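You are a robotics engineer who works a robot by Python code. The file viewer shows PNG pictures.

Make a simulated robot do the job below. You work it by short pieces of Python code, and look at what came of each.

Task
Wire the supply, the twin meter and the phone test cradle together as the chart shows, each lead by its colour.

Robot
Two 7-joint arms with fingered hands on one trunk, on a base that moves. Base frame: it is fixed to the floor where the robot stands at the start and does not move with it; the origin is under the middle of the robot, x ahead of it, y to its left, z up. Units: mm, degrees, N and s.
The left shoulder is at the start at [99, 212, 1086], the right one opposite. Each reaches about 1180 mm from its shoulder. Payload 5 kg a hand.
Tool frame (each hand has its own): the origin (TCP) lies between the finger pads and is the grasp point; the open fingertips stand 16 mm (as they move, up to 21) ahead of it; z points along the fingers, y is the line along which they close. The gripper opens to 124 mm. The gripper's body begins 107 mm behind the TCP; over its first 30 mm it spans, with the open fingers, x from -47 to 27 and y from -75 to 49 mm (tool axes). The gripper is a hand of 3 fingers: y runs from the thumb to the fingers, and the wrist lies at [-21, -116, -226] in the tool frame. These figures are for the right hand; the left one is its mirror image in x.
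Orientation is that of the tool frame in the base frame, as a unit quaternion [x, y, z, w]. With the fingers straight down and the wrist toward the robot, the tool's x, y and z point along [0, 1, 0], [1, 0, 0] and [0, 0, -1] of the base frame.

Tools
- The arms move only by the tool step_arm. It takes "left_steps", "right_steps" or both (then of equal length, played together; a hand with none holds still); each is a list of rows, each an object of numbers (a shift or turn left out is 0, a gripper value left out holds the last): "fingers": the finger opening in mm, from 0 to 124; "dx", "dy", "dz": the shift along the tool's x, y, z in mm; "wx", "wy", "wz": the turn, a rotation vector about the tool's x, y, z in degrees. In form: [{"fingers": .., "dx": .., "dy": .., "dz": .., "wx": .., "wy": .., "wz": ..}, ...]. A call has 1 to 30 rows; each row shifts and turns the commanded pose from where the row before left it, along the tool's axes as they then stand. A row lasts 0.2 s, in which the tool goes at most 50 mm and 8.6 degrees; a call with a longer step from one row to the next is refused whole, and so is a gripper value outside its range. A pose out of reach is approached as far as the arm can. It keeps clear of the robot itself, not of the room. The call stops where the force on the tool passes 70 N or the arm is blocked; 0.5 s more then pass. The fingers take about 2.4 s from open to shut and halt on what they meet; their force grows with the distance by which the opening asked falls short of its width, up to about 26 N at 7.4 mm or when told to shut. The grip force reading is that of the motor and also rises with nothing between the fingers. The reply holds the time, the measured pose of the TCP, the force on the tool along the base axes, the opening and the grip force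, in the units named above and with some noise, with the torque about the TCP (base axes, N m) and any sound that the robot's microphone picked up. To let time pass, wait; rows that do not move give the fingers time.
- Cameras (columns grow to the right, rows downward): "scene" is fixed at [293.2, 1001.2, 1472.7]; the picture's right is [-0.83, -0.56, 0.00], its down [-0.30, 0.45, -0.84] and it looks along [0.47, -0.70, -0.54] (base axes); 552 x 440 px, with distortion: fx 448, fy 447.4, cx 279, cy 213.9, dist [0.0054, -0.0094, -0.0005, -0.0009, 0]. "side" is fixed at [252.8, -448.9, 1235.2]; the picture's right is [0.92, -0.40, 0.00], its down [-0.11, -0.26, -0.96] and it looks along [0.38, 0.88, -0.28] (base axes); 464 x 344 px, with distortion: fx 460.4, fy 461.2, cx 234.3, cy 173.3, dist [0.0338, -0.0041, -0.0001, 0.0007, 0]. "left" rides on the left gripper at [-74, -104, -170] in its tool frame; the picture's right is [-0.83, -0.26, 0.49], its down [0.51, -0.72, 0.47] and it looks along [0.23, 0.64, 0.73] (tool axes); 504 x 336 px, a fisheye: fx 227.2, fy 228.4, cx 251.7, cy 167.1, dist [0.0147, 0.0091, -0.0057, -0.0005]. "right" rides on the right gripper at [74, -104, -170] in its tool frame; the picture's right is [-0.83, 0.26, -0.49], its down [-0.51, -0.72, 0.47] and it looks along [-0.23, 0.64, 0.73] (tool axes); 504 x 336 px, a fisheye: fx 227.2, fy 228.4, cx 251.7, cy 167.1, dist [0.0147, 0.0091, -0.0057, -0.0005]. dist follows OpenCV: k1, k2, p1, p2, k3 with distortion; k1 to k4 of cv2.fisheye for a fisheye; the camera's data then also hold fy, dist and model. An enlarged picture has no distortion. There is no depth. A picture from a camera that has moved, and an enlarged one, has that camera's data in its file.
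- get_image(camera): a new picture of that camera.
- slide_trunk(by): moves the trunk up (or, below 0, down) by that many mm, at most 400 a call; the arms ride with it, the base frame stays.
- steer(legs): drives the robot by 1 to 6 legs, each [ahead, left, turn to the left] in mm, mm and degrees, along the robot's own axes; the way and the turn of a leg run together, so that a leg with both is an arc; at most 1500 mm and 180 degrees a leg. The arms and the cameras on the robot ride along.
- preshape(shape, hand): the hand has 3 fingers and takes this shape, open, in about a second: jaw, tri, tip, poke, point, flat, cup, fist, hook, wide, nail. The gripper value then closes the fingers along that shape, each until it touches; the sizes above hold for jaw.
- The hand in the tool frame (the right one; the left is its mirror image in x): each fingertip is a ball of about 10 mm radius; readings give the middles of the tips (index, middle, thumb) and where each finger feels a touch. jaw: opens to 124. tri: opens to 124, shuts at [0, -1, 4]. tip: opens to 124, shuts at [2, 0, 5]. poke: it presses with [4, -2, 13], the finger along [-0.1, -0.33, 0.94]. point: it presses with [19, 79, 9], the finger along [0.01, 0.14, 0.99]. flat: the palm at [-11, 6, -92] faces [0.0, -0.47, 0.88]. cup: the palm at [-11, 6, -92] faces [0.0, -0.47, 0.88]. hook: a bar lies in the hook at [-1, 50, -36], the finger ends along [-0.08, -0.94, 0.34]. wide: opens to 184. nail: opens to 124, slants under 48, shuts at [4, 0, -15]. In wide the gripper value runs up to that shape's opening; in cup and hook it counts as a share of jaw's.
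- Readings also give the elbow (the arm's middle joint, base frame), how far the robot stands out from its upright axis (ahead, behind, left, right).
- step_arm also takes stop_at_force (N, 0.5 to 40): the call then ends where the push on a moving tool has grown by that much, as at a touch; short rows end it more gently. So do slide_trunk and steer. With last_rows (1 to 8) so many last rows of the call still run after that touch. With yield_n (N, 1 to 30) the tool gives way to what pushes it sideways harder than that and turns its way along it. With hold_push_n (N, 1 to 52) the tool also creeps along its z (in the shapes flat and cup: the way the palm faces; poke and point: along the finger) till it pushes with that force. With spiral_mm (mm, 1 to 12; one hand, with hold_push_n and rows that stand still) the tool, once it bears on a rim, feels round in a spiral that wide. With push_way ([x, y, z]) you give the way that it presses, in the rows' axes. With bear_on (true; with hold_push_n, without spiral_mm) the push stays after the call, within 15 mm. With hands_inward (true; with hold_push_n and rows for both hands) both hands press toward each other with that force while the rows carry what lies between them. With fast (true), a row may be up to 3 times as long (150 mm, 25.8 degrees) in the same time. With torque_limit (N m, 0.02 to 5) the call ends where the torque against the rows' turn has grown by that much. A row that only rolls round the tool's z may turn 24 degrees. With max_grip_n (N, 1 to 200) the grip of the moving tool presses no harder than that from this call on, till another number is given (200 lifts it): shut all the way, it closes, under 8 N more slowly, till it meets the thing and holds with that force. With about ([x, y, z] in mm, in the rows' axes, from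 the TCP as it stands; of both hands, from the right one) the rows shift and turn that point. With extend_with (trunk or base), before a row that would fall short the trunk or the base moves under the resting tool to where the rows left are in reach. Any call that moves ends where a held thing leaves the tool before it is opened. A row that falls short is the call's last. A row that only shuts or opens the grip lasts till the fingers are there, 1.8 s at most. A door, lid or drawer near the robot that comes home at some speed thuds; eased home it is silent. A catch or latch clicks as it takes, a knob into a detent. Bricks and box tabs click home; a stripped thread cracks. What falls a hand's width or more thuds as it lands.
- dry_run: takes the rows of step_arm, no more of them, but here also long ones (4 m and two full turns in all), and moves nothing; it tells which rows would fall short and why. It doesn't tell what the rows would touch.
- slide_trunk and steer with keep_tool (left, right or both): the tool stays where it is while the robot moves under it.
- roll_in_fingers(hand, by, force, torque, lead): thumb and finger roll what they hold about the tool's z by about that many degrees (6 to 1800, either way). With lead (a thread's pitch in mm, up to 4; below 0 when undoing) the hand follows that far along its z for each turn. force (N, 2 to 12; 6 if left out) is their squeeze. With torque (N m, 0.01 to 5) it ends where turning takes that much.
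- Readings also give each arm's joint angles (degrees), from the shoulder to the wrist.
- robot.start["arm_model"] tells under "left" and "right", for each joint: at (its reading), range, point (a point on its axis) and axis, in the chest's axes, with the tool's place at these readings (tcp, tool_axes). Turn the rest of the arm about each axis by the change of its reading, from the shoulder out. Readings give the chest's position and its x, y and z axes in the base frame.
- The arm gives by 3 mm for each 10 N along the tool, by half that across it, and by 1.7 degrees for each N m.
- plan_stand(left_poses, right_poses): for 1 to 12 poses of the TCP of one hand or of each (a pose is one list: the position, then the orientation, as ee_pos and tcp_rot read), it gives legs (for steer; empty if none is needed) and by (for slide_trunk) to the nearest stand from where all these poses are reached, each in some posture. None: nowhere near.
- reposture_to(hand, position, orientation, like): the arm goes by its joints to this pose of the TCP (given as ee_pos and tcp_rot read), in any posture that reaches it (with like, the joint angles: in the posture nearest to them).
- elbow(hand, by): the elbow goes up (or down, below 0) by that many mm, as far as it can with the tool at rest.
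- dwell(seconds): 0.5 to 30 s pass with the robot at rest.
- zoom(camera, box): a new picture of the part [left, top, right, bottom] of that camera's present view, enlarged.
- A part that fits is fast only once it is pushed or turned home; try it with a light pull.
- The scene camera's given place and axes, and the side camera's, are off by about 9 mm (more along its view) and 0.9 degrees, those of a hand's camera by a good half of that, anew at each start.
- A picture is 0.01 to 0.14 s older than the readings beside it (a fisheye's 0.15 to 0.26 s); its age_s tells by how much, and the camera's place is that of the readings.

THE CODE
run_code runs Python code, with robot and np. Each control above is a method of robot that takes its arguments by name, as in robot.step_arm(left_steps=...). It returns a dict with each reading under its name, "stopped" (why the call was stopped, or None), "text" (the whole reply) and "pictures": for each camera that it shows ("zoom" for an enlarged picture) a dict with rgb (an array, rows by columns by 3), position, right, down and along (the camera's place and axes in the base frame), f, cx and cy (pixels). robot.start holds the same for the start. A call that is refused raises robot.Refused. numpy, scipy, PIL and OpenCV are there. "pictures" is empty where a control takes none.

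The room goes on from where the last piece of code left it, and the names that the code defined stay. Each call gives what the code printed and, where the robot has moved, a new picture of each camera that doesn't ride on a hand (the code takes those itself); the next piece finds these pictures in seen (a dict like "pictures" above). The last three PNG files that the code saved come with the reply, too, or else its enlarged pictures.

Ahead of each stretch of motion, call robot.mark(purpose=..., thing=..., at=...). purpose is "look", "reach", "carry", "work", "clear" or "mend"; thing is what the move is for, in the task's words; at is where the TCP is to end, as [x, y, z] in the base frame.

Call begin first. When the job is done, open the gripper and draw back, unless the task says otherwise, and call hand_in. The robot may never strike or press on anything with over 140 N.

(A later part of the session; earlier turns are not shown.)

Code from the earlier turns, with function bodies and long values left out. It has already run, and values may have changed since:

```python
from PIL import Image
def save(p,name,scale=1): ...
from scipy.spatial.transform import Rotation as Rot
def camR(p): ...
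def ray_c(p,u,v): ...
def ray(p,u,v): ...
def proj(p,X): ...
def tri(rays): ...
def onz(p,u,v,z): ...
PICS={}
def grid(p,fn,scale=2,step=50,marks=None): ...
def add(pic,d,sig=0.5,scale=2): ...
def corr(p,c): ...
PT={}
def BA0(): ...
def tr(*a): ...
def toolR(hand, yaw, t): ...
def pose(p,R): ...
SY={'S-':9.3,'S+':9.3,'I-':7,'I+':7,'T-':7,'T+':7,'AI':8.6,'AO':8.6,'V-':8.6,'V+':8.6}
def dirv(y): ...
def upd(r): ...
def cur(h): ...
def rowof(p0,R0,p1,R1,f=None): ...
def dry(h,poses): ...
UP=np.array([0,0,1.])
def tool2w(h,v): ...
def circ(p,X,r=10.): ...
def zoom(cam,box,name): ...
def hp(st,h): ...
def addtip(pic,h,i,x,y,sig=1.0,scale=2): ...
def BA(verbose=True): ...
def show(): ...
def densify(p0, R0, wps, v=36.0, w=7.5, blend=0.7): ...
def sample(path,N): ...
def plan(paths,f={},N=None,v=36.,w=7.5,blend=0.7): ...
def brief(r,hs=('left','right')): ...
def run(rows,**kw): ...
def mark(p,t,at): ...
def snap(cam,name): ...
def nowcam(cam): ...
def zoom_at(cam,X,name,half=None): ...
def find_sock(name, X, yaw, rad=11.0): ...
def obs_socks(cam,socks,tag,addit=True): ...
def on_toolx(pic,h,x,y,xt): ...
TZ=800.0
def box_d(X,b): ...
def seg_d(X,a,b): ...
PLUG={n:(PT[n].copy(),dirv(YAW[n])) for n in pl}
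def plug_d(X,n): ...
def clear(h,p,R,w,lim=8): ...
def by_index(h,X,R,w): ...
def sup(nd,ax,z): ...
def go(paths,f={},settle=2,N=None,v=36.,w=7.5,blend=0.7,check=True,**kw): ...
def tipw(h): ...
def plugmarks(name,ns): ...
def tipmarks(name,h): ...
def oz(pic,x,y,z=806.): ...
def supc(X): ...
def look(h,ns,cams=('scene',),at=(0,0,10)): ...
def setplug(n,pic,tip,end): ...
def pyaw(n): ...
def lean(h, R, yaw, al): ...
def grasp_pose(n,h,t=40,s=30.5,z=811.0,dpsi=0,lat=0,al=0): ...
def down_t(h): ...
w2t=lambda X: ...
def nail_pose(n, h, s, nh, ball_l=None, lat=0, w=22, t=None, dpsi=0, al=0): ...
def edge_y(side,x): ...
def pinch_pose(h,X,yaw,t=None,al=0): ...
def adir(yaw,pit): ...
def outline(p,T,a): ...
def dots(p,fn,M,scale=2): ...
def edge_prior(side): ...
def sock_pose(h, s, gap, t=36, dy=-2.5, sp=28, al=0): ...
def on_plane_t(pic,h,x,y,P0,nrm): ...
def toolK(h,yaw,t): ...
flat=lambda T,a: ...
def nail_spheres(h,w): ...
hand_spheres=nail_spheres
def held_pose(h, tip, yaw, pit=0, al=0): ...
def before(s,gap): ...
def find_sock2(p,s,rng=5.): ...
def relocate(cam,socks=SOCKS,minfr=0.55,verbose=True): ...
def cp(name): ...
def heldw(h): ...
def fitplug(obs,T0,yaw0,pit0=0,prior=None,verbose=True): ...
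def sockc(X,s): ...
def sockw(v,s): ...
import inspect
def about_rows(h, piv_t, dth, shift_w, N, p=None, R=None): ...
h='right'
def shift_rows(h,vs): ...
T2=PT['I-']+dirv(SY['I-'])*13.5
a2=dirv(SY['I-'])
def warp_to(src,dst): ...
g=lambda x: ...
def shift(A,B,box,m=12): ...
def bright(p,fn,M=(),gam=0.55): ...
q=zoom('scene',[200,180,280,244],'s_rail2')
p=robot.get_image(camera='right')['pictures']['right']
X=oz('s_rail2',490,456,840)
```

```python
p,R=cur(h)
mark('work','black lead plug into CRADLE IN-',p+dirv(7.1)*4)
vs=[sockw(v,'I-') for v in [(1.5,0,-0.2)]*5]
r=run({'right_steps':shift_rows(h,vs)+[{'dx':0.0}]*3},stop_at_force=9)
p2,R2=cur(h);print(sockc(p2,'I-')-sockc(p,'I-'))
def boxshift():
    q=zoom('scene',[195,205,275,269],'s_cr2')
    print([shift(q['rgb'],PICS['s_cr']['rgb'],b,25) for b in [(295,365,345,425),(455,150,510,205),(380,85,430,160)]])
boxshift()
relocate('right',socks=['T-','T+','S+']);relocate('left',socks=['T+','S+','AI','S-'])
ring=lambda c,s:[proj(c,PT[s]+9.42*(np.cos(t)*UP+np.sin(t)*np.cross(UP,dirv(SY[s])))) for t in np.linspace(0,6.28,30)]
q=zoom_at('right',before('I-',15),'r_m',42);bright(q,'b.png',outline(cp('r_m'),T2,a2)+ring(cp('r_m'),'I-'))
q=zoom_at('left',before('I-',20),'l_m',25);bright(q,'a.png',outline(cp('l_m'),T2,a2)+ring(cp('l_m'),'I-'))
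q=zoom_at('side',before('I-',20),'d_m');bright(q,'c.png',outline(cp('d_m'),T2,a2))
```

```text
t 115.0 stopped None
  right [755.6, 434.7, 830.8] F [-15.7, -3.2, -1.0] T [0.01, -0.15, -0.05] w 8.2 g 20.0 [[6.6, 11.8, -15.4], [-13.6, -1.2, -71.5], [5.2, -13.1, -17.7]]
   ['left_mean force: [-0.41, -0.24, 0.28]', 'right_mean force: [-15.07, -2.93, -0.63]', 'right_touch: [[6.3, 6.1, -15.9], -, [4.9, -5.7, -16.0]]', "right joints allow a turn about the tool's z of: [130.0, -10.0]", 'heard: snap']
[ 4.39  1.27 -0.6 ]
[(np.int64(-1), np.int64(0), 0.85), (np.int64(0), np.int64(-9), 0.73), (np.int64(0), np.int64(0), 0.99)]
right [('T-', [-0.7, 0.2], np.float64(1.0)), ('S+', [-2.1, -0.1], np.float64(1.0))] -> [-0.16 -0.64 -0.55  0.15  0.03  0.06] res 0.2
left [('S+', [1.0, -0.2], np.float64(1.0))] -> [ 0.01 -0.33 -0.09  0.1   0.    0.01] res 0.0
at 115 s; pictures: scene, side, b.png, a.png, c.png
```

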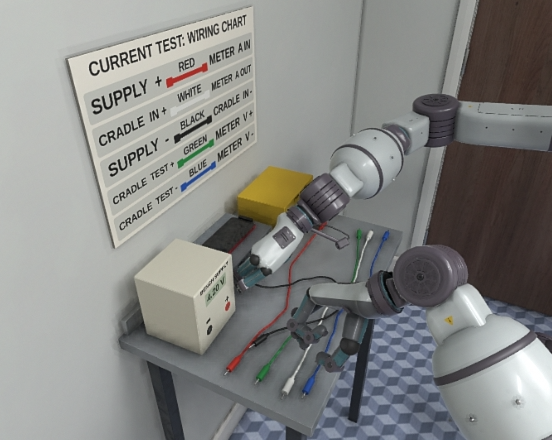

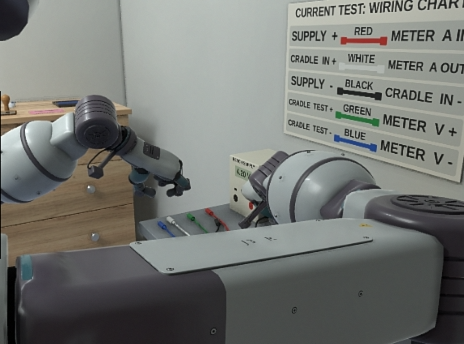

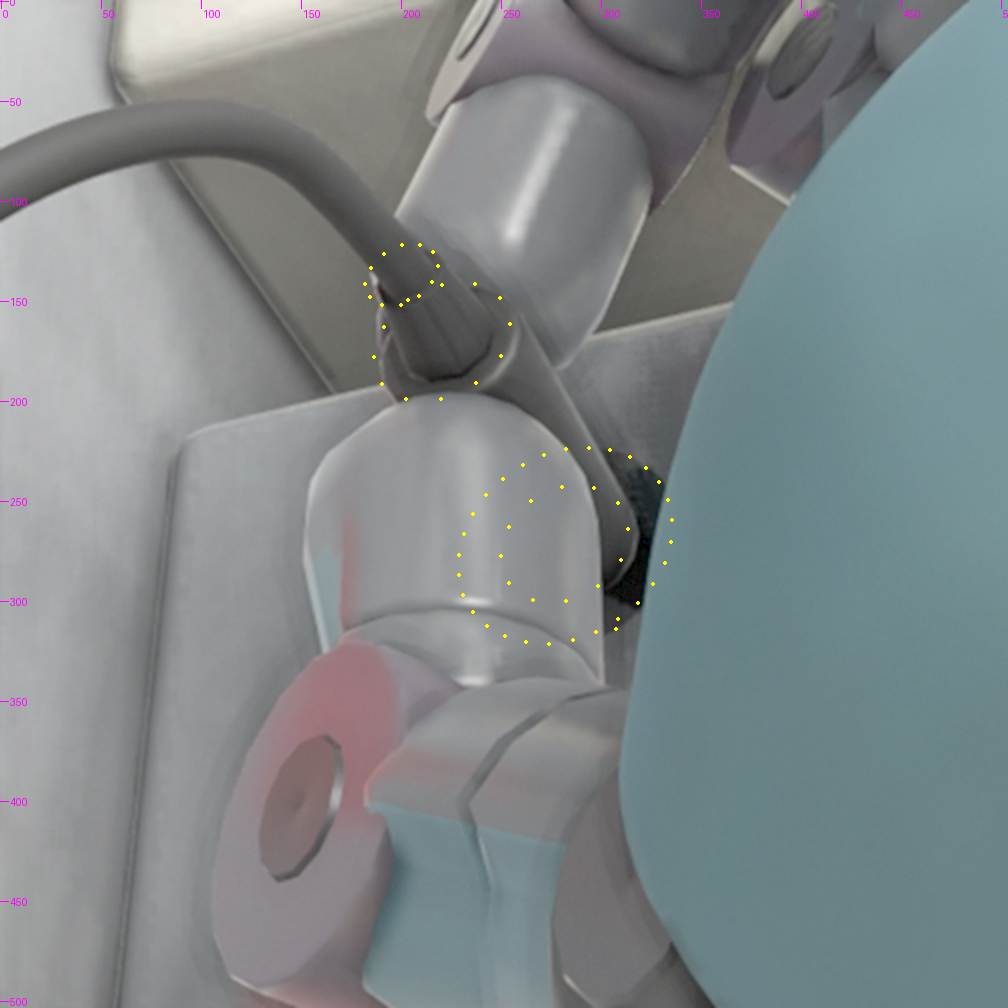

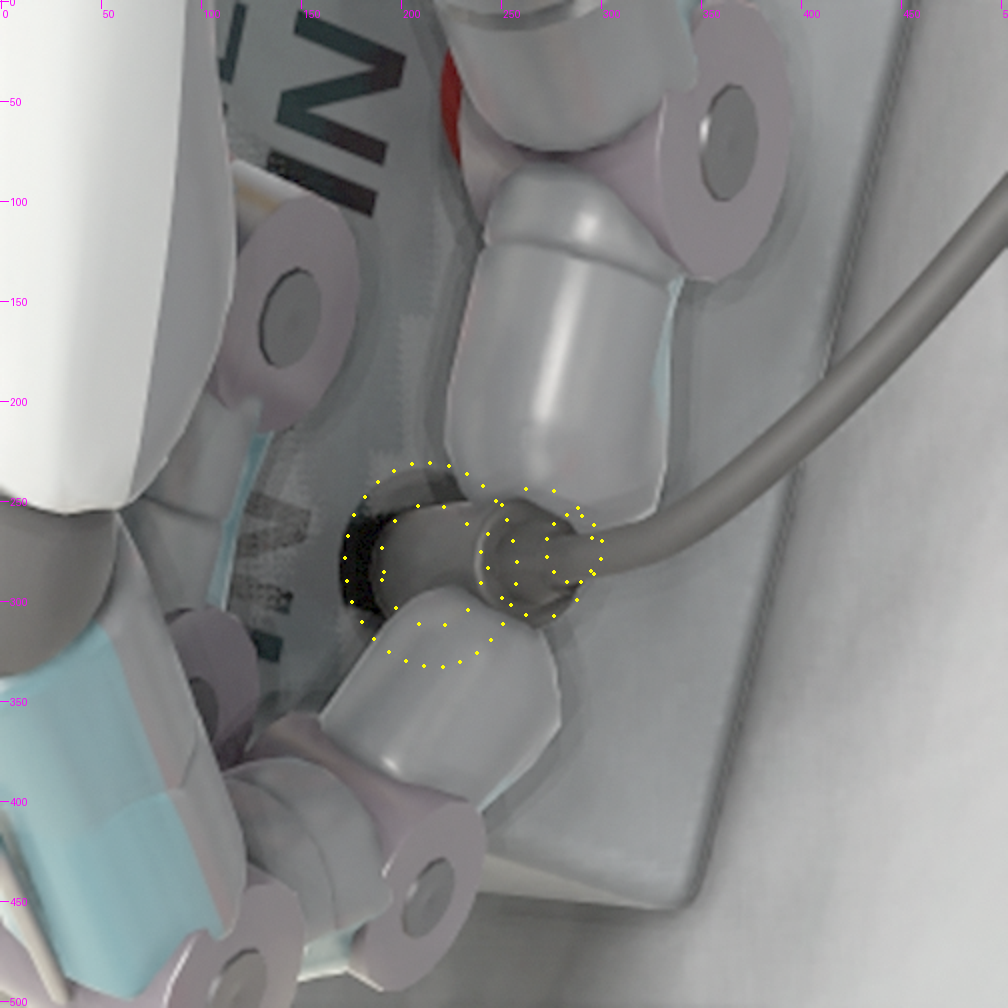

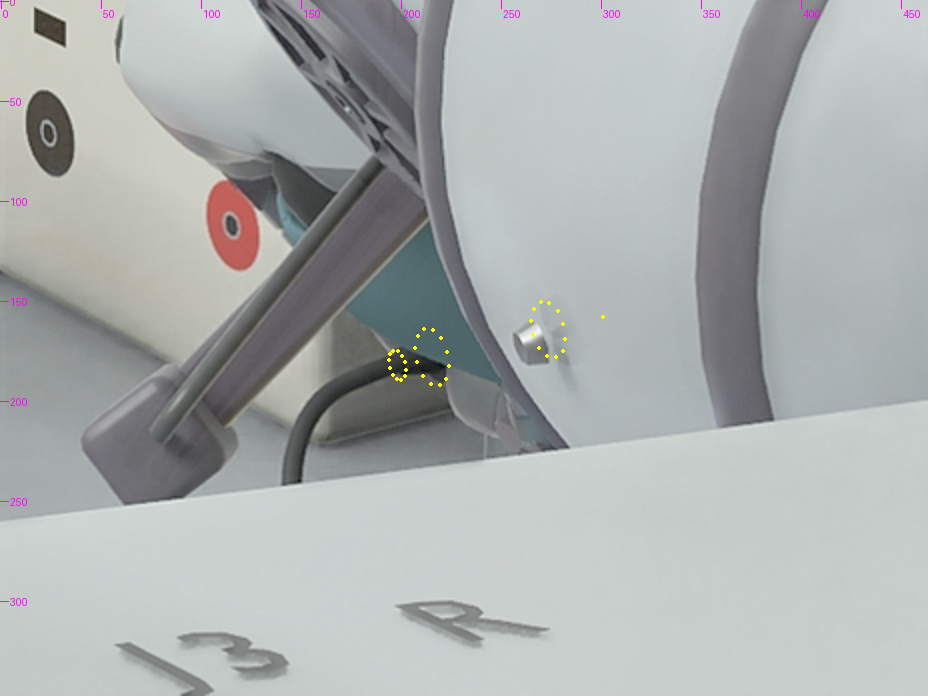

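```python
h='right';p,R=cur(h)
mark('work','black lead plug in CRADLE IN-: light pull',p-dirv(7.1)*1)
vs=[sockw(v,'I-') for v in [(-2.5,-0.3,0),(-2.5,-0.3,0),(-2.5,-0.2,0),(-1.5,0,0)]]
r=run({'right_steps':shift_rows(h,vs)+[{'dx':0.0}]*3})
p2,R2=cur(h);print(sockc(p2,'I-')-sockc(p,'I-'))
q=zoom_at('side',before('I-',20),'d_m');bright(q,'c.png',outline(cp('d_m'),T2,a2))
```

```text
t 116.5 stopped None
  right [755.1, 433.1, 829.6] F [-1.4, 2.8, 0.1] T [-0.02, -0.02, -0.04] w 6.7 g 20.1 [[6.6, 11.8, -15.4], [-13.6, -1.2, -71.5], [4.5, -13.2, -18.2]]
   ['left_mean force: [0.11, -0.14, 0.45]', 'right_mean force: [-1.7, 3.28, 0.18]', 'right_touch: [[6.0, 5.9, -16.6], -, [3.5, -6.2, -16.9]]', "right joints allow a turn about the tool's z of: [130.0, -10.0]"]
[-0.69 -1.53 -1.2 ]
at 117 s; pictures: scene, side, c.png
```

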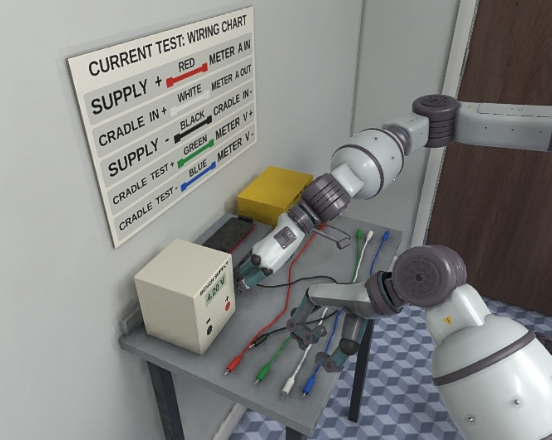

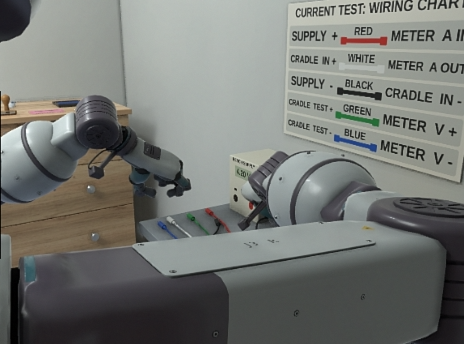

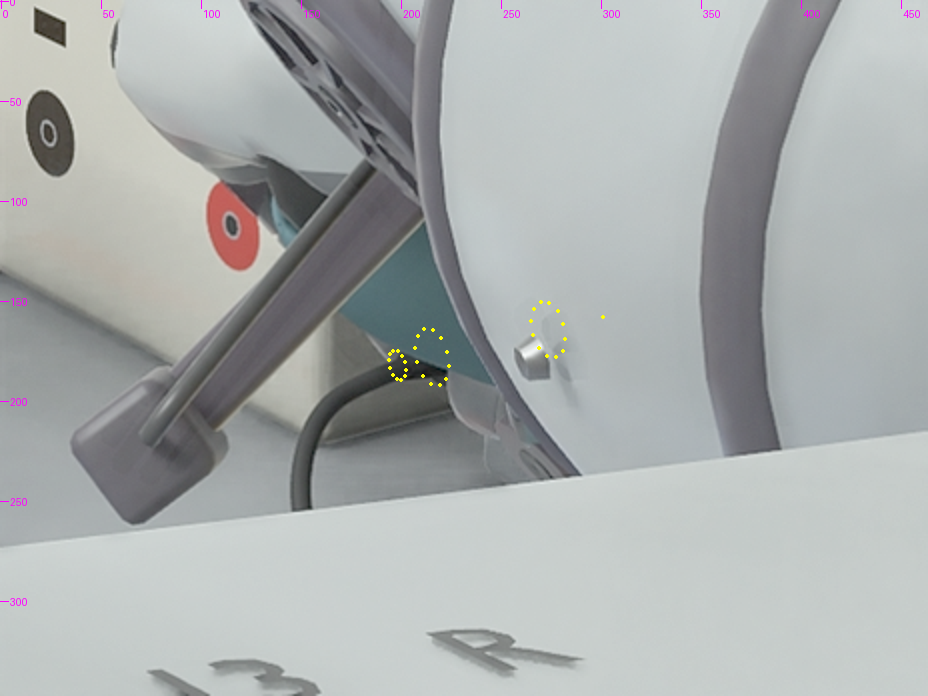

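```python
vs=[sockw(v,'I-') for v in [(-1.5,0.5,0),(-1.5,0.5,0)]]
r=run({'right_steps':shift_rows(h,vs)+[{'dx':0.0}]*3})
p3,R2=cur(h);print(sockc(p3,'I-')-sockc(p,'I-'))
q=zoom_at('side',before('I-',20),'d_m');bright(q,'c.png',outline(cp('d_m'),T2,a2))
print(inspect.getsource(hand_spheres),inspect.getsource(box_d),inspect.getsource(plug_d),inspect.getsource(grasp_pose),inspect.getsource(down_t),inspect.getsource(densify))
print(PLUG)
```

```text
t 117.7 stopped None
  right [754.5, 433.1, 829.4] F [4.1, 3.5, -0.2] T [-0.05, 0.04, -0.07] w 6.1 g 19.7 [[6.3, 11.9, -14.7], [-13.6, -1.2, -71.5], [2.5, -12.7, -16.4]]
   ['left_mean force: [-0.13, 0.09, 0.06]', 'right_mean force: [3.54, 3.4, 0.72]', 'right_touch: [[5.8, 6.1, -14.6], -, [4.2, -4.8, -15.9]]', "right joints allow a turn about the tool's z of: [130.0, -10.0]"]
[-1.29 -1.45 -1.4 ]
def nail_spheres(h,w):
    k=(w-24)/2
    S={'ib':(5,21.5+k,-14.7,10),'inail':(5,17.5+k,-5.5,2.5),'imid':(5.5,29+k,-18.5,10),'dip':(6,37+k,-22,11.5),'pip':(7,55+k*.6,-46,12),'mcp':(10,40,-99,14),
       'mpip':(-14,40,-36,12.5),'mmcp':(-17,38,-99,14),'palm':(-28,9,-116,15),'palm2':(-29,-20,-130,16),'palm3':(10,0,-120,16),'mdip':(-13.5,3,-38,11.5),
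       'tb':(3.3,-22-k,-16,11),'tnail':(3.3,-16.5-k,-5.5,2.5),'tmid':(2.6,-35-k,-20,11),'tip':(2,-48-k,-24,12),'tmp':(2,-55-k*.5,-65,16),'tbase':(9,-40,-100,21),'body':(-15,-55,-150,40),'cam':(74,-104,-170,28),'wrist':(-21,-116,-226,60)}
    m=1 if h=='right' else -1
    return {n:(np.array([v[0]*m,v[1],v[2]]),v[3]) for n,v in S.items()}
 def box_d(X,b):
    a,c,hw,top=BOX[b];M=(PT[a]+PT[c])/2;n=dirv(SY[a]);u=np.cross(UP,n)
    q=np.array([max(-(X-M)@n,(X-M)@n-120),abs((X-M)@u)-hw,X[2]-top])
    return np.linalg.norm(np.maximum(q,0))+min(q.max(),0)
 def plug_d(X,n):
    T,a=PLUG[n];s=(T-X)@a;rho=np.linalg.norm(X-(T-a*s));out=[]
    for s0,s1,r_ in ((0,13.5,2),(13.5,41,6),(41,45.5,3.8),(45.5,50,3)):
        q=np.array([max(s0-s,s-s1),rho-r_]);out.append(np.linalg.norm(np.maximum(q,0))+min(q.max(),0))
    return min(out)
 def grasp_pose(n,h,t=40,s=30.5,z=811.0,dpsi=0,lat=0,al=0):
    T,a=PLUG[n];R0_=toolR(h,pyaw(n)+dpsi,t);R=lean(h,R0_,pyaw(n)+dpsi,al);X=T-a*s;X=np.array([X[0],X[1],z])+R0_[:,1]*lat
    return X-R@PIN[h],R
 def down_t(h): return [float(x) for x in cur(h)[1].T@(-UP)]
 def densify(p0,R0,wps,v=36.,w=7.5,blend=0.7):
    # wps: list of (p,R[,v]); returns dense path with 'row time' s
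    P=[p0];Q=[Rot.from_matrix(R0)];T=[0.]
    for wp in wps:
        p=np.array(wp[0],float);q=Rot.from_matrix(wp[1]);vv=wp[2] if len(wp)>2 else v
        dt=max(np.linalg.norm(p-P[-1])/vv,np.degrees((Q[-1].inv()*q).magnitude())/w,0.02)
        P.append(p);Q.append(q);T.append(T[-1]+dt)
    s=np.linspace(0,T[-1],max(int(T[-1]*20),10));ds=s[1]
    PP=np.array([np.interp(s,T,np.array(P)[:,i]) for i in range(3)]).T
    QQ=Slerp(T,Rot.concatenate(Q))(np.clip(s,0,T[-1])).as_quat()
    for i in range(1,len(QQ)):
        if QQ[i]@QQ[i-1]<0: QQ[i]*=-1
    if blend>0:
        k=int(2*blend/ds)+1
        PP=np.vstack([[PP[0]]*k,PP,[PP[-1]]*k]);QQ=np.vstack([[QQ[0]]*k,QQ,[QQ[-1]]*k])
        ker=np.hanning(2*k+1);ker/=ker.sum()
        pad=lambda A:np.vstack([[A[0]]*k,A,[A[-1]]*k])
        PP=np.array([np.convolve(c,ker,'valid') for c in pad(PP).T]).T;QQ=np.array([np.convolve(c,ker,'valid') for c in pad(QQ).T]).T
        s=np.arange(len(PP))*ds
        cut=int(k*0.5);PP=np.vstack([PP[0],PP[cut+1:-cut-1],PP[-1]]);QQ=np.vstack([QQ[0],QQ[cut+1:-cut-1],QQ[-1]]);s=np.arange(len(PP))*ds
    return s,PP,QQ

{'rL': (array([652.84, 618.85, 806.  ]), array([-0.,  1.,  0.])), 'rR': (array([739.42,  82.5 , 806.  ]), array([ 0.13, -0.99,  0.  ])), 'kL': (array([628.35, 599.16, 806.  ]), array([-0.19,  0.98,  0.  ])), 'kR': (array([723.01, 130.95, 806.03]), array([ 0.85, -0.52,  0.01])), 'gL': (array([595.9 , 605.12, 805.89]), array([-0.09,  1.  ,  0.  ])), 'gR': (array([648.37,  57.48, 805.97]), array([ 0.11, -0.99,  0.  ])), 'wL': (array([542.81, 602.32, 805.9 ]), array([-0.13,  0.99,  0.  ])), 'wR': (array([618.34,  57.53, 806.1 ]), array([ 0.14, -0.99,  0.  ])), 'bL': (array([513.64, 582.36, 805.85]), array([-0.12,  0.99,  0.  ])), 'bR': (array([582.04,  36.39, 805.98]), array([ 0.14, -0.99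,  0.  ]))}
at 118 s; pictures: scene, side, c.png
```

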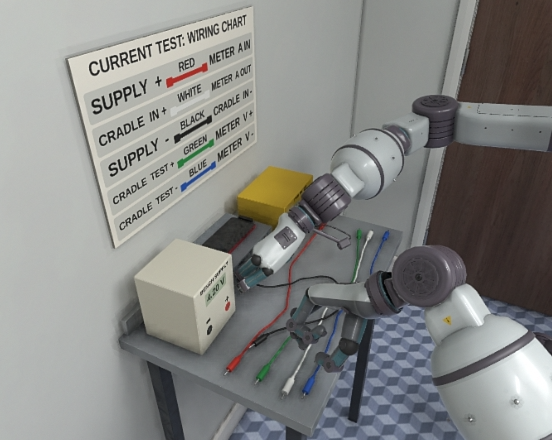

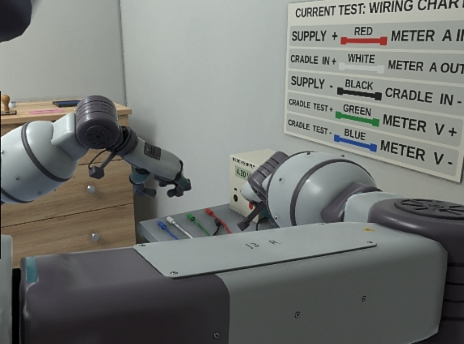

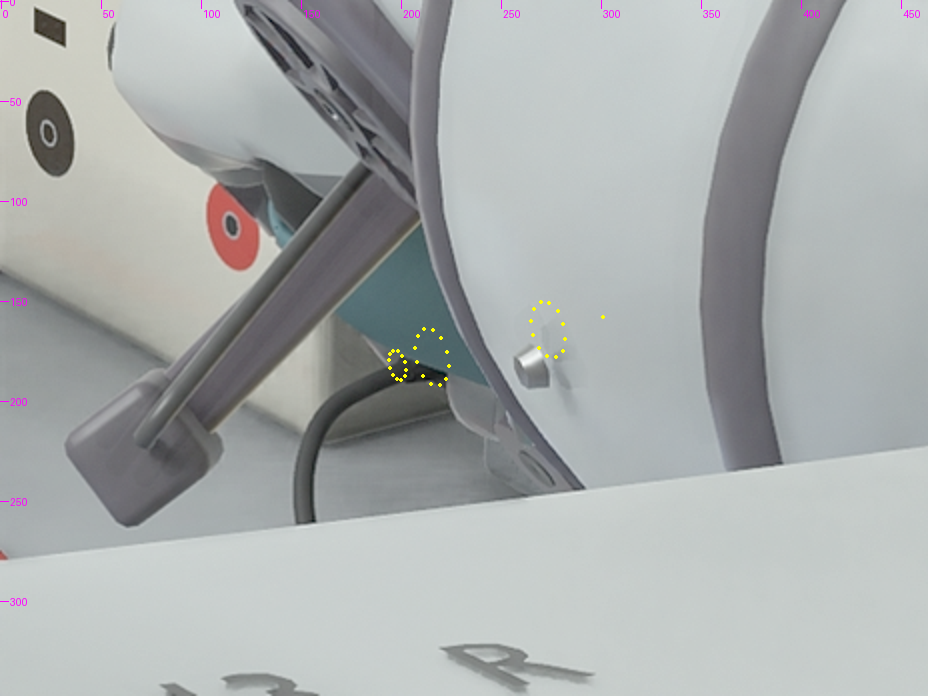

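```python
DONE={'kR':'I-'};PLUG['kR']=(PT['I-']+dirv(7.1)*14.3,dirv(7.1))
q=zoom_at('scene',PLUG['rR'][0]+[-60,10,0],'s_t',45);grid(q,'a.png')
h='right'
def scoop_pose(n,h,psi,s,gap,nh,w,al=0,t=1e-3):
    # index ball 'gap' beyond the plug's axis (on the far side), nail nh above the bench
    T,a=PLUG[n];yaw=pyaw(n);R0=toolR(h,yaw,1e-3);R=lean(h,toolR(h,yaw+psi,t),yaw+psi,al)
    ib=hand_spheres(h,w)['ib'][0]
    B=T-a*s+R0[:,1]*gap;B[2]=TZ+10.3+nh
    return B-R@ib,R
for psi in (-35,-45,-55,-65):
  for al in (0,6):
    p_,R_=scoop_pose('rR',h,psi,24,17,4,22,al)
    print(psi,al,p_,clear(h,p_,R_,22,6))
for psi in (-45,-55,-65):
    p_,R_=scoop_pose('rR',h,psi,24,17,4,22,4)
    p0,R0=cur(h)
    rows=plan({h:[(p0+[-25,-10,45],R0),(p_+[-15,0,50],R_),(p_,R_)]})
    print(psi,len(rows['right_steps']),robot.dry_run(**rows)['text'])
```

```text
-35 0 [732.77 113.57 799.6 ] [(-8.5, 'pip', 'meter'), (-0.7, 'mcp', 'meter'), (2.6, 'inail', 'table'), (2.6, 'tnail', 'table'), (2.9, 'ib', 'rR'), (4.3, 'ib', 'table'), (4.4, 'tb', 'rR'), (4.6, 'tb', 'table'), (5.3, 'inail', 'rR'), (5.3, 'tnail', 'rR')]
-35 6 [734.23 112.81 797.54] [(-5.7, 'pip', 'meter'), (-1.1, 'tnail', 'table'), (0.3, 'tb', 'table'), (2.2, 'inail', 'table'), (2.7, 'tb', 'rR'), (2.9, 'tmid', 'table'), (2.9, 'ib', 'rR'), (4.3, 'ib', 'table'), (4.5, 'tip', 'table'), (5.0, 'tnail', 'rR')]
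-45 0 [733.97 117.05 799.6 ] [(-4.9, 'pip', 'meter'), (0.9, 'mcp', 'meter'), (2.6, 'inail', 'table'), (2.6, 'tnail', 'table'), (2.8, 'tb', 'rR'), (2.9, 'ib', 'rR'), (4.0, 'tnail', 'rR'), (4.3, 'ib', 'table'), (4.6, 'tb', 'table'), (5.7, 'inail', 'rR')]
-45 6 [735.28 116.04 797.54] [(-2.5, 'pip', 'meter'), (-1.1, 'tnail', 'table'), (0.3, 'tb', 'table'), (0.7, 'tb', 'rR'), (2.2, 'inail', 'table'), (2.9, 'tmid', 'table'), (2.9, 'ib', 'rR'), (4.0, 'tnail', 'rR'), (4.3, 'ib', 'table'), (4.5, 'tip', 'table')]
-55 0 [735.76 120.27 799.6 ] [(-0.5, 'pip', 'meter'), (0.8, 'tnail', 'rR'), (0.9, 'tb', 'rR'), (2.6, 'inail', 'table'), (2.6, 'tnail', 'table'), (2.9, 'ib', 'rR'), (3.0, 'mcp', 'meter'), (4.3, 'ib', 'table'), (4.6, 'tb', 'table')]
-55 6 [736.86 119.05 797.54] [(-1.4, 'tb', 'rR'), (-1.1, 'tnail', 'table'), (0.3, 'tb', 'table'), (1.2, 'tnail', 'rR'), (1.5, 'pip', 'meter'), (2.2, 'inail', 'table'), (2.9, 'tmid', 'table'), (2.9, 'ib', 'rR'), (4.3, 'ib', 'table'), (4.5, 'tip', 'table')]
-65 0 [738.07 123.13 799.6 ] [(1.9, 'tb', 'rR'), (2.6, 'inail', 'table'), (2.6, 'tnail', 'table'), (2.9, 'ib', 'rR'), (3.4, 'tnail', 'rR'), (4.3, 'ib', 'table'), (4.6, 'pip', 'meter'), (4.6, 'tb', 'table'), (5.6, 'mcp', 'meter')]
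-65 6 [738.95 121.73 797.54] [(-1.1, 'tnail', 'table'), (0.1, 'tb', 'rR'), (0.3, 'tb', 'table'), (2.2, 'inail', 'table'), (2.6, 'tnail', 'rR'), (2.9, 'tmid', 'table'), (2.9, 'ib', 'rR'), (4.3, 'ib', 'table'), (4.5, 'tip', 'table'), (5.9, 'pip', 'meter')]
-45 22 every row is in reach
right fingertips at the last pose, as now bent (base frame): [[747.0, 113.0, 815.0], [721.0, 109.0, 870.0], [725.0, 126.0, 815.0]]
-55 24 every row is in reach
right fingertips at the last pose, as now bent (base frame): [[748.0, 114.0, 815.0], [721.0, 114.0, 869.0], [728.0, 130.0, 815.0]]
-65 25 every row is in reach
right fingertips at the last pose, as now bent (base frame): [[749.0, 115.0, 815.0], [723.0, 120.0, 869.0], [733.0, 134.0, 815.0]]
at 118 s; pictures: scene, side, a.png
```

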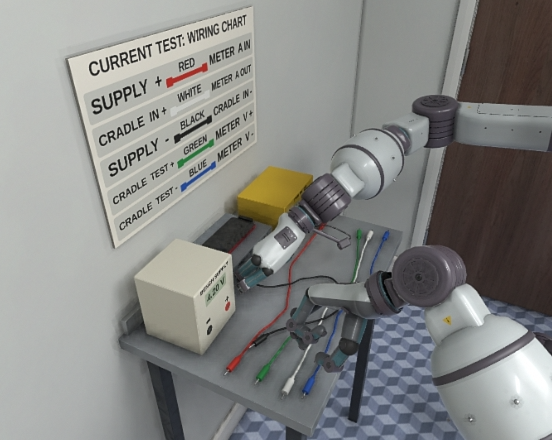

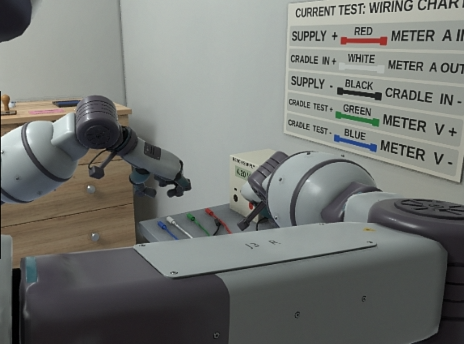

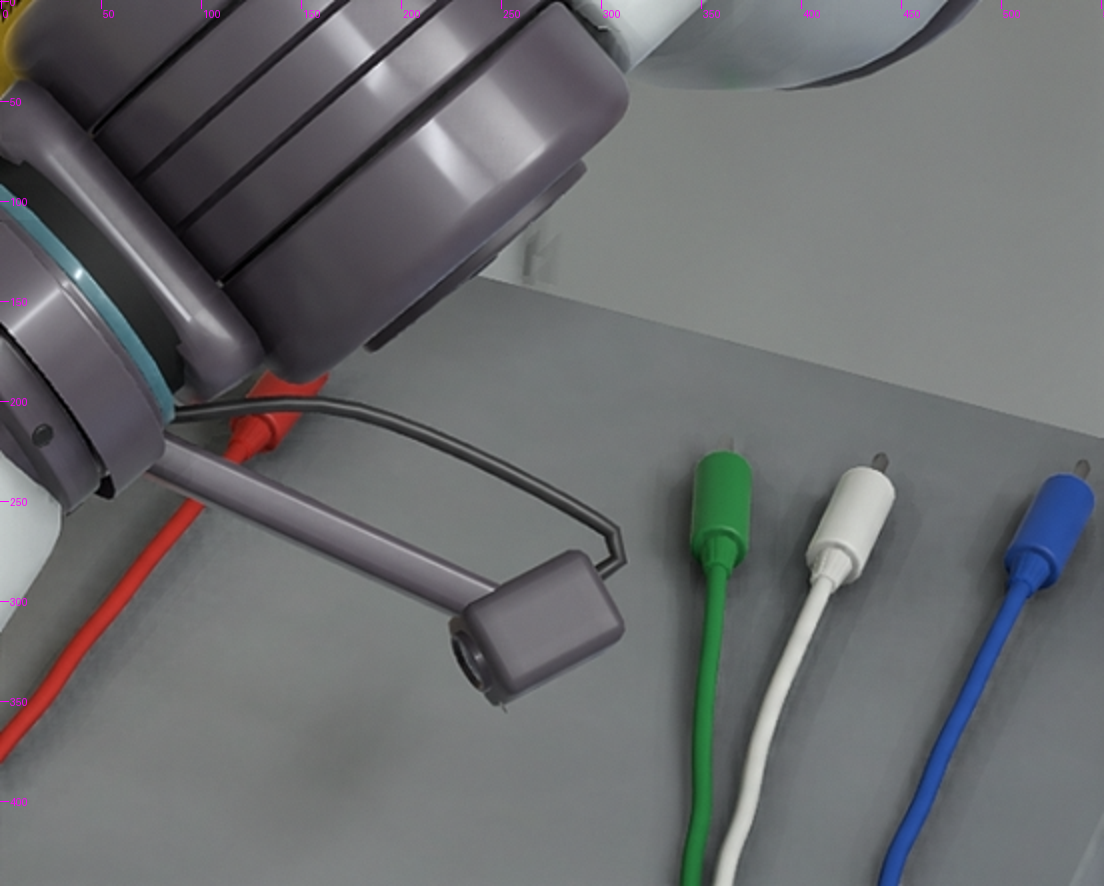

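```python
for psi,t in ((65,10),(65,15),(65,22),(75,15),(55,22)):
    p_,R_=scoop_pose('rR',h,psi,28,16,3.5,26,0,t)
    print(psi,t,p_,clear(h,p_,R_,26,5))
print(sockc(PLUG['rR'][0]-PLUG['rR'][1]*28,'V+'))
```

```text
65 10 [752.02  88.6  800.19] [(-0.9, 'mpip', 'meter'), (1.8, 'ib', 'rR'), (2.2, 'inail', 'table'), (2.5, 'tnail', 'table'), (3.8, 'ib', 'table'), (4.4, 'tb', 'table'), (4.8, 'tb', 'rR')]
65 15 [753.12  88.24 800.89] [(1.1, 'mpip', 'meter'), (1.8, 'ib', 'rR'), (2.4, 'inail', 'table'), (2.9, 'tnail', 'table'), (3.8, 'ib', 'table'), (4.5, 'tb', 'table'), (4.8, 'tb', 'rR')]
65 22 [754.56  87.79 802.04] [(1.8, 'ib', 'rR'), (2.8, 'inail', 'table'), (3.4, 'tnail', 'table'), (3.8, 'ib', 'table'), (3.9, 'mpip', 'meter'), (4.6, 'tb', 'table'), (4.7, 'imid', 'rR'), (4.8, 'tb', 'rR')]
75 15 [757.28  88.85 800.89] [(1.8, 'ib', 'rR'), (2.4, 'inail', 'table'), (2.9, 'tnail', 'table'), (3.1, 'mpip', 'meter'), (3.8, 'ib', 'table'), (4.0, 'imid', 'rR'), (4.5, 'tb', 'table')]
55 22 [750.26  87.67 802.04] [(1.8, 'ib', 'rR'), (2.2, 'mpip', 'meter'), (2.8, 'inail', 'table'), (3.4, 'tnail', 'table'), (3.8, 'ib', 'table'), (4.0, 'tb', 'rR'), (4.6, 'tb', 'table')]
[-48.84  19.73 -33.84]
at 118 s; pictures: none, as the robot has not moved
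```

```python
h='right';p0,R0=cur(h)
ps,Rs=scoop_pose('rR',h,70,28,17,2,26,0,30);print(clear(h,ps,Rs,26,6))
mark('clear','black lead plug in CRADLE IN-',p0+[-12,-6,35])
r=run({'right_steps':[{'fingers':16.0},{'dx':0.0}]})
p0,R0=cur(h)
mark('reach','red lead right plug',ps+[0,0,22])
r=go({h:[(p0+sockw([-8,-4,24],'I-'),R0,12),(p0+sockw([-30,-50,50],'I-'),R0,30),(ps+[-15,20,55],Rs),(ps+[0,0,22],Rs,16)]},f={h:{4:26}},settle=3)
relocate('right');relocate('scene')
look(h,['rR'],at=(0,0,5))
q=zoom('scene',[215,200,415,410],'s_all');grid(q,'c.png')
```

```text
[(1.8, 'inail', 'table'), (2.1, 'ib', 'rR'), (2.3, 'ib', 'table'), (2.7, 'tnail', 'table'), (3.3, 'tb', 'table'), (3.7, 'imid', 'rR'), (4.6, 'dip', 'rR'), (5.3, 'imid', 'table'), (5.4, 'tb', 'rR')]
t 120.2 stopped None
  right [754.9, 433.6, 829.7] F [0.4, -0.3, 0.0] T [-0.04, -0.02, -0.01] w 16.2 g 0.1 [[4.7, 18.0, -15.6], [-12.5, -5.0, -57.6], [3.3, -18.0, -17.1]]
   ['left_mean force: [0.15, 0.15, 0.01]', 'right_mean force: [-0.06, 0.29, 0.08]', "right joints allow a turn about the tool's z of: [120.0, -10.0]"]
t 124.2 stopped None
  right [756.7, 85.8, 824.9] F [-1.2, -1.2, 0.4] T [-0.01, 0.0, 0.02] w 25.7 g 0.0 [[3.8, 23.0, -13.9], [-12.1, -4.1, -58.0], [3.3, -23.0, -17.2]]
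   ['left_mean force: [0.22, -0.09, -0.01]', 'right_mean force: [-0.26, 0.08, -0.08]', "right joints allow a turn about the tool's z of: [100.0, -190.0]"]
right [('S+', [-4.0, 0.7], np.float64(0.78)), ('I-', [-4.3, 1.3], np.float64(0.63)), ('I+', [-3.6, 1.3], np.float64(0.99)), ('T-', [-2.9, 1.1], np.float64(0.99)), ('T+', [-2.5, 1.1], np.float64(1.0)), ('AI', [-2.8, 1.1], np.float64(1.0))] -> [-0.14 -1.26  0.36  0.13 -0.21  0.13] res 1.5
scene [('S-', [0.4, 0.4], np.float64(1.0)), ('S+', [0.4, 0.2], np.float64(0.98)), ('I-', [1.9, 1.4], np.float64(0.72)), ('I+', [1.8, 1.1], np.float64(0.98)), ('T-', [1.4, 0.7], np.float64(0.98)), ('T+', [0.8, 0.2], np.float64(0.95)), ('AI', [0.1, -0.1], np.float64(0.87)), ('AO', [0.2, 0.2], np.float64(0.79)), ('V-', [0.2, 0.2], np.float64(0.68))] -> [ 0.36 -0.1   0.38 -0.   -0.   -0.03] res 3.2
at 124 s; pictures: scene, side, a.png, b.png, c.png
```

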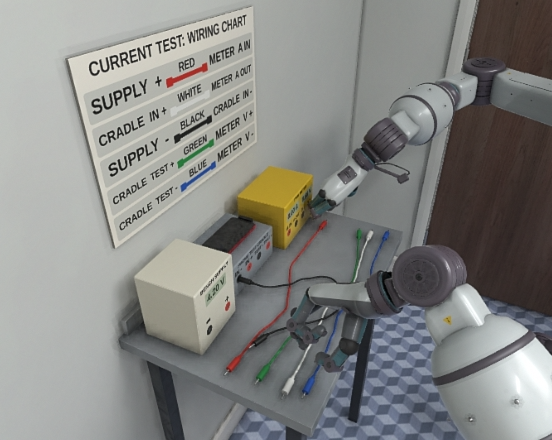

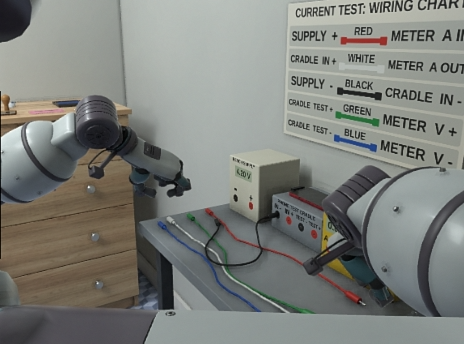

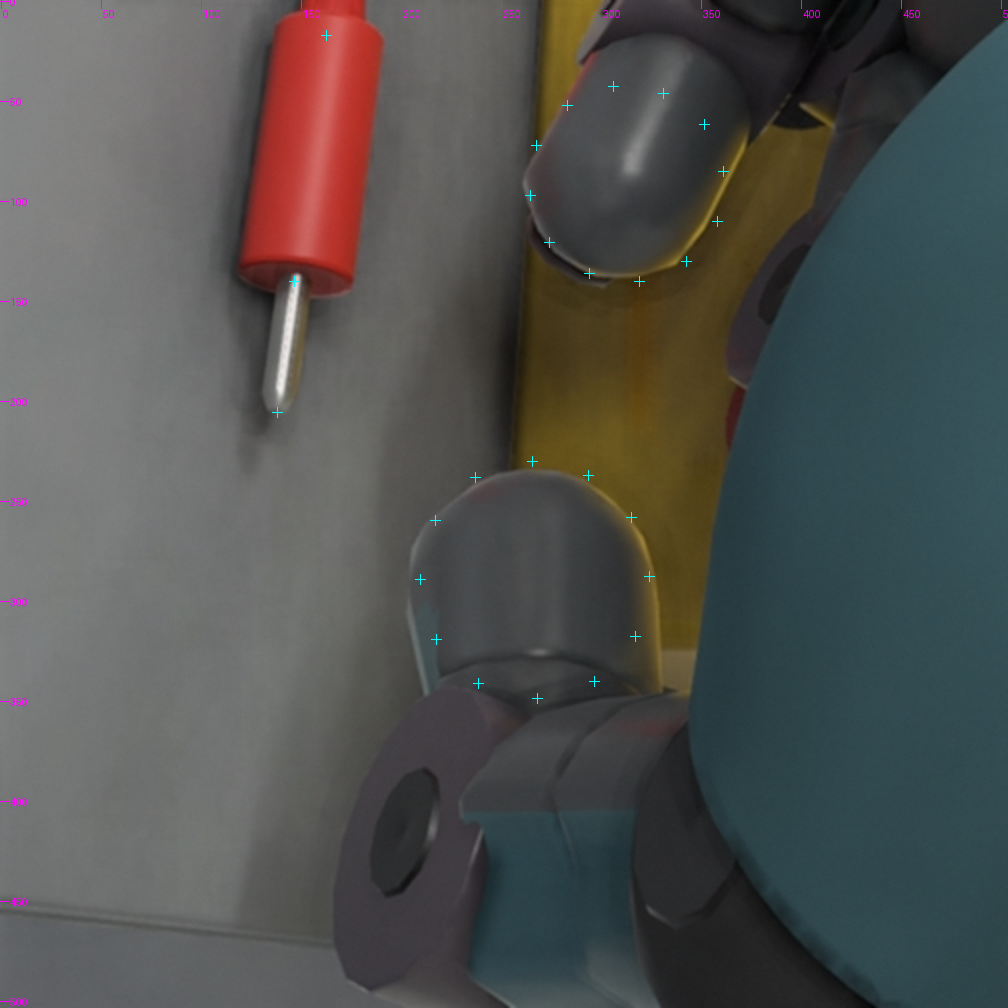

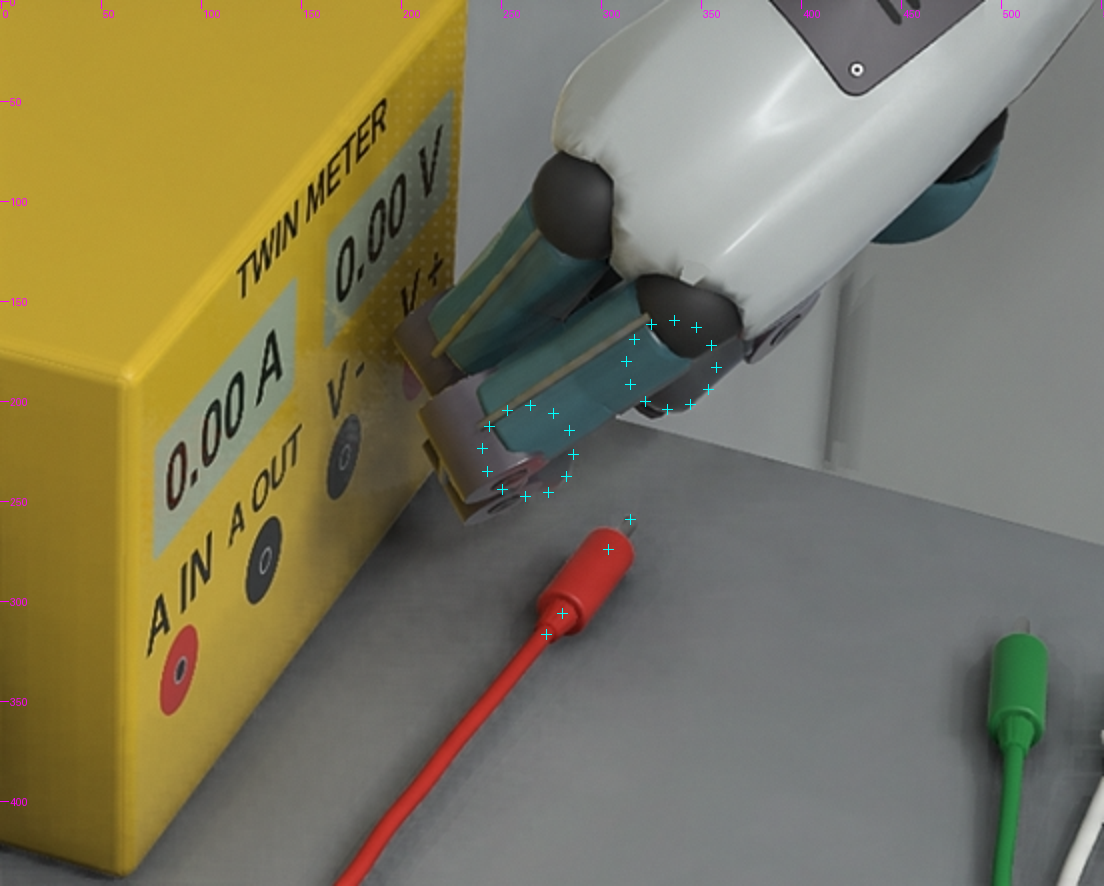

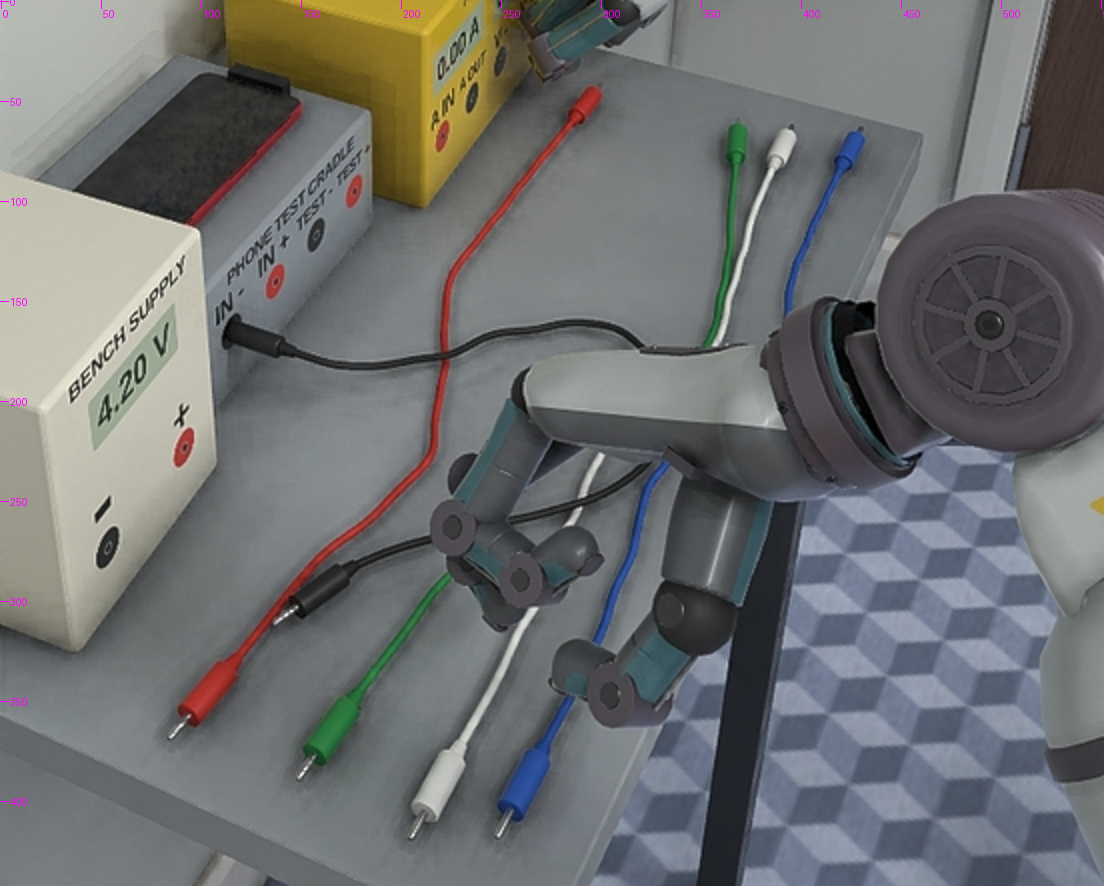

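```python
for s,d in (('I-',0.9),('I+',0.7),('T-',0.45),('T+',0.2)): PT[s]=PT[s]+sockw([d,0.3,0],s)
h='right'
wps=[(*scoop_pose('rR',h,70,29,17,1.5,26,0,30),9),(*scoop_pose('rR',h,70,29,4,1.5,26,0,30),7),(*scoop_pose('rR',h,35,31,-3,3,26,0,10),12),(*scoop_pose('rR',h,-4,33,-8,3.5,26,0),12)]
rows=plan({h:wps},blend=0.5)
p,R=cur(h)
for i,rw in enumerate(rows['right_steps']):
    p=p+R@np.array([rw['dx'],rw['dy'],rw['dz']]);R=R@Rot.from_rotvec(np.radians([rw['wx'],rw['wy'],rw['wz']])).as_matrix()
    print(i,p,[c for c in clear(h,p,R,26,7) if c[2] not in('rR',) and (c[2]!='table' or c[0]<1)])
```

```text
0 [757.12  86.35 820.74] []
1 [757.96  87.46 812.43] []
2 [758.42  88.48 804.41] []
3 [754.29  88.29 801.59] []
4 [747.83  87.57 801.55] []
5 [742.7   87.94 801.31] []
6 [738.21  88.81 800.98] []
7 [733.71  89.7  800.64] []
8 [729.21  90.58 800.31] []
9 [724.72  91.46 799.98] []
10 [720.63  92.8  799.7 ] []
11 [717.67  95.43 799.57] []
12 [714.87  98.23 799.47] []
13 [712.07 101.02 799.36] []
14 [709.26 103.82 799.26] [(5.3, 'tip', 'gR')]
15 [706.51 106.57 799.15] [(4.4, 'tip', 'gR')]
16 [705.13 107.95 799.1 ] [(5.3, 'tip', 'gR')]
at 124 s; pictures: none, as the robot has not moved
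```

```python
setplug('gR','s_t',(1028,620),(1016,753))
mark('reach','red lead right plug',wps[-1][0])
r=go({h:wps},blend=0.5,settle=3,stop_at_force=6)
relocate('right');
look(h,['rR'],at=(0,0,-5))
q=zoom('scene',[215,200,415,410],'s_all');grid(q,'c.png')
```

```text
gR [648.49  68.63 806.  ] len 49.9 yaw -67.7
t 128.7 stopped None
  right [705.3, 108.3, 797.7] F [0.5, -0.3, -0.4] T [0.04, -0.01, 0.0] w 26.1 g 0.1 [[3.5, 23.6, -14.8], [-12.1, -4.1, -58.0], [3.3, -23.0, -17.2]]
   ['left_mean force: [0.22, 0.33, -0.22]', 'right_mean force: [0.03, -0.19, -0.01]', "right joints allow a turn about the tool's z of: [90.0, -240.0]"]
right [('I+', [1.1, -1.1], np.float64(0.99)), ('T-', [1.0, -1.1], np.float64(1.0)), ('T+', [1.0, -1.1], np.float64(1.0)), ('AI', [0.7, -0.7], np.float64(1.0)), ('AO', [0.8, -0.5], np.float64(1.0)), ('V-', [0.9, -0.4], np.float64(1.0))] -> [ 0.52  0.2  -0.43  0.    0.06  0.18] res 0.8
at 129 s; pictures: scene, side, a.png, b.png, c.png
```

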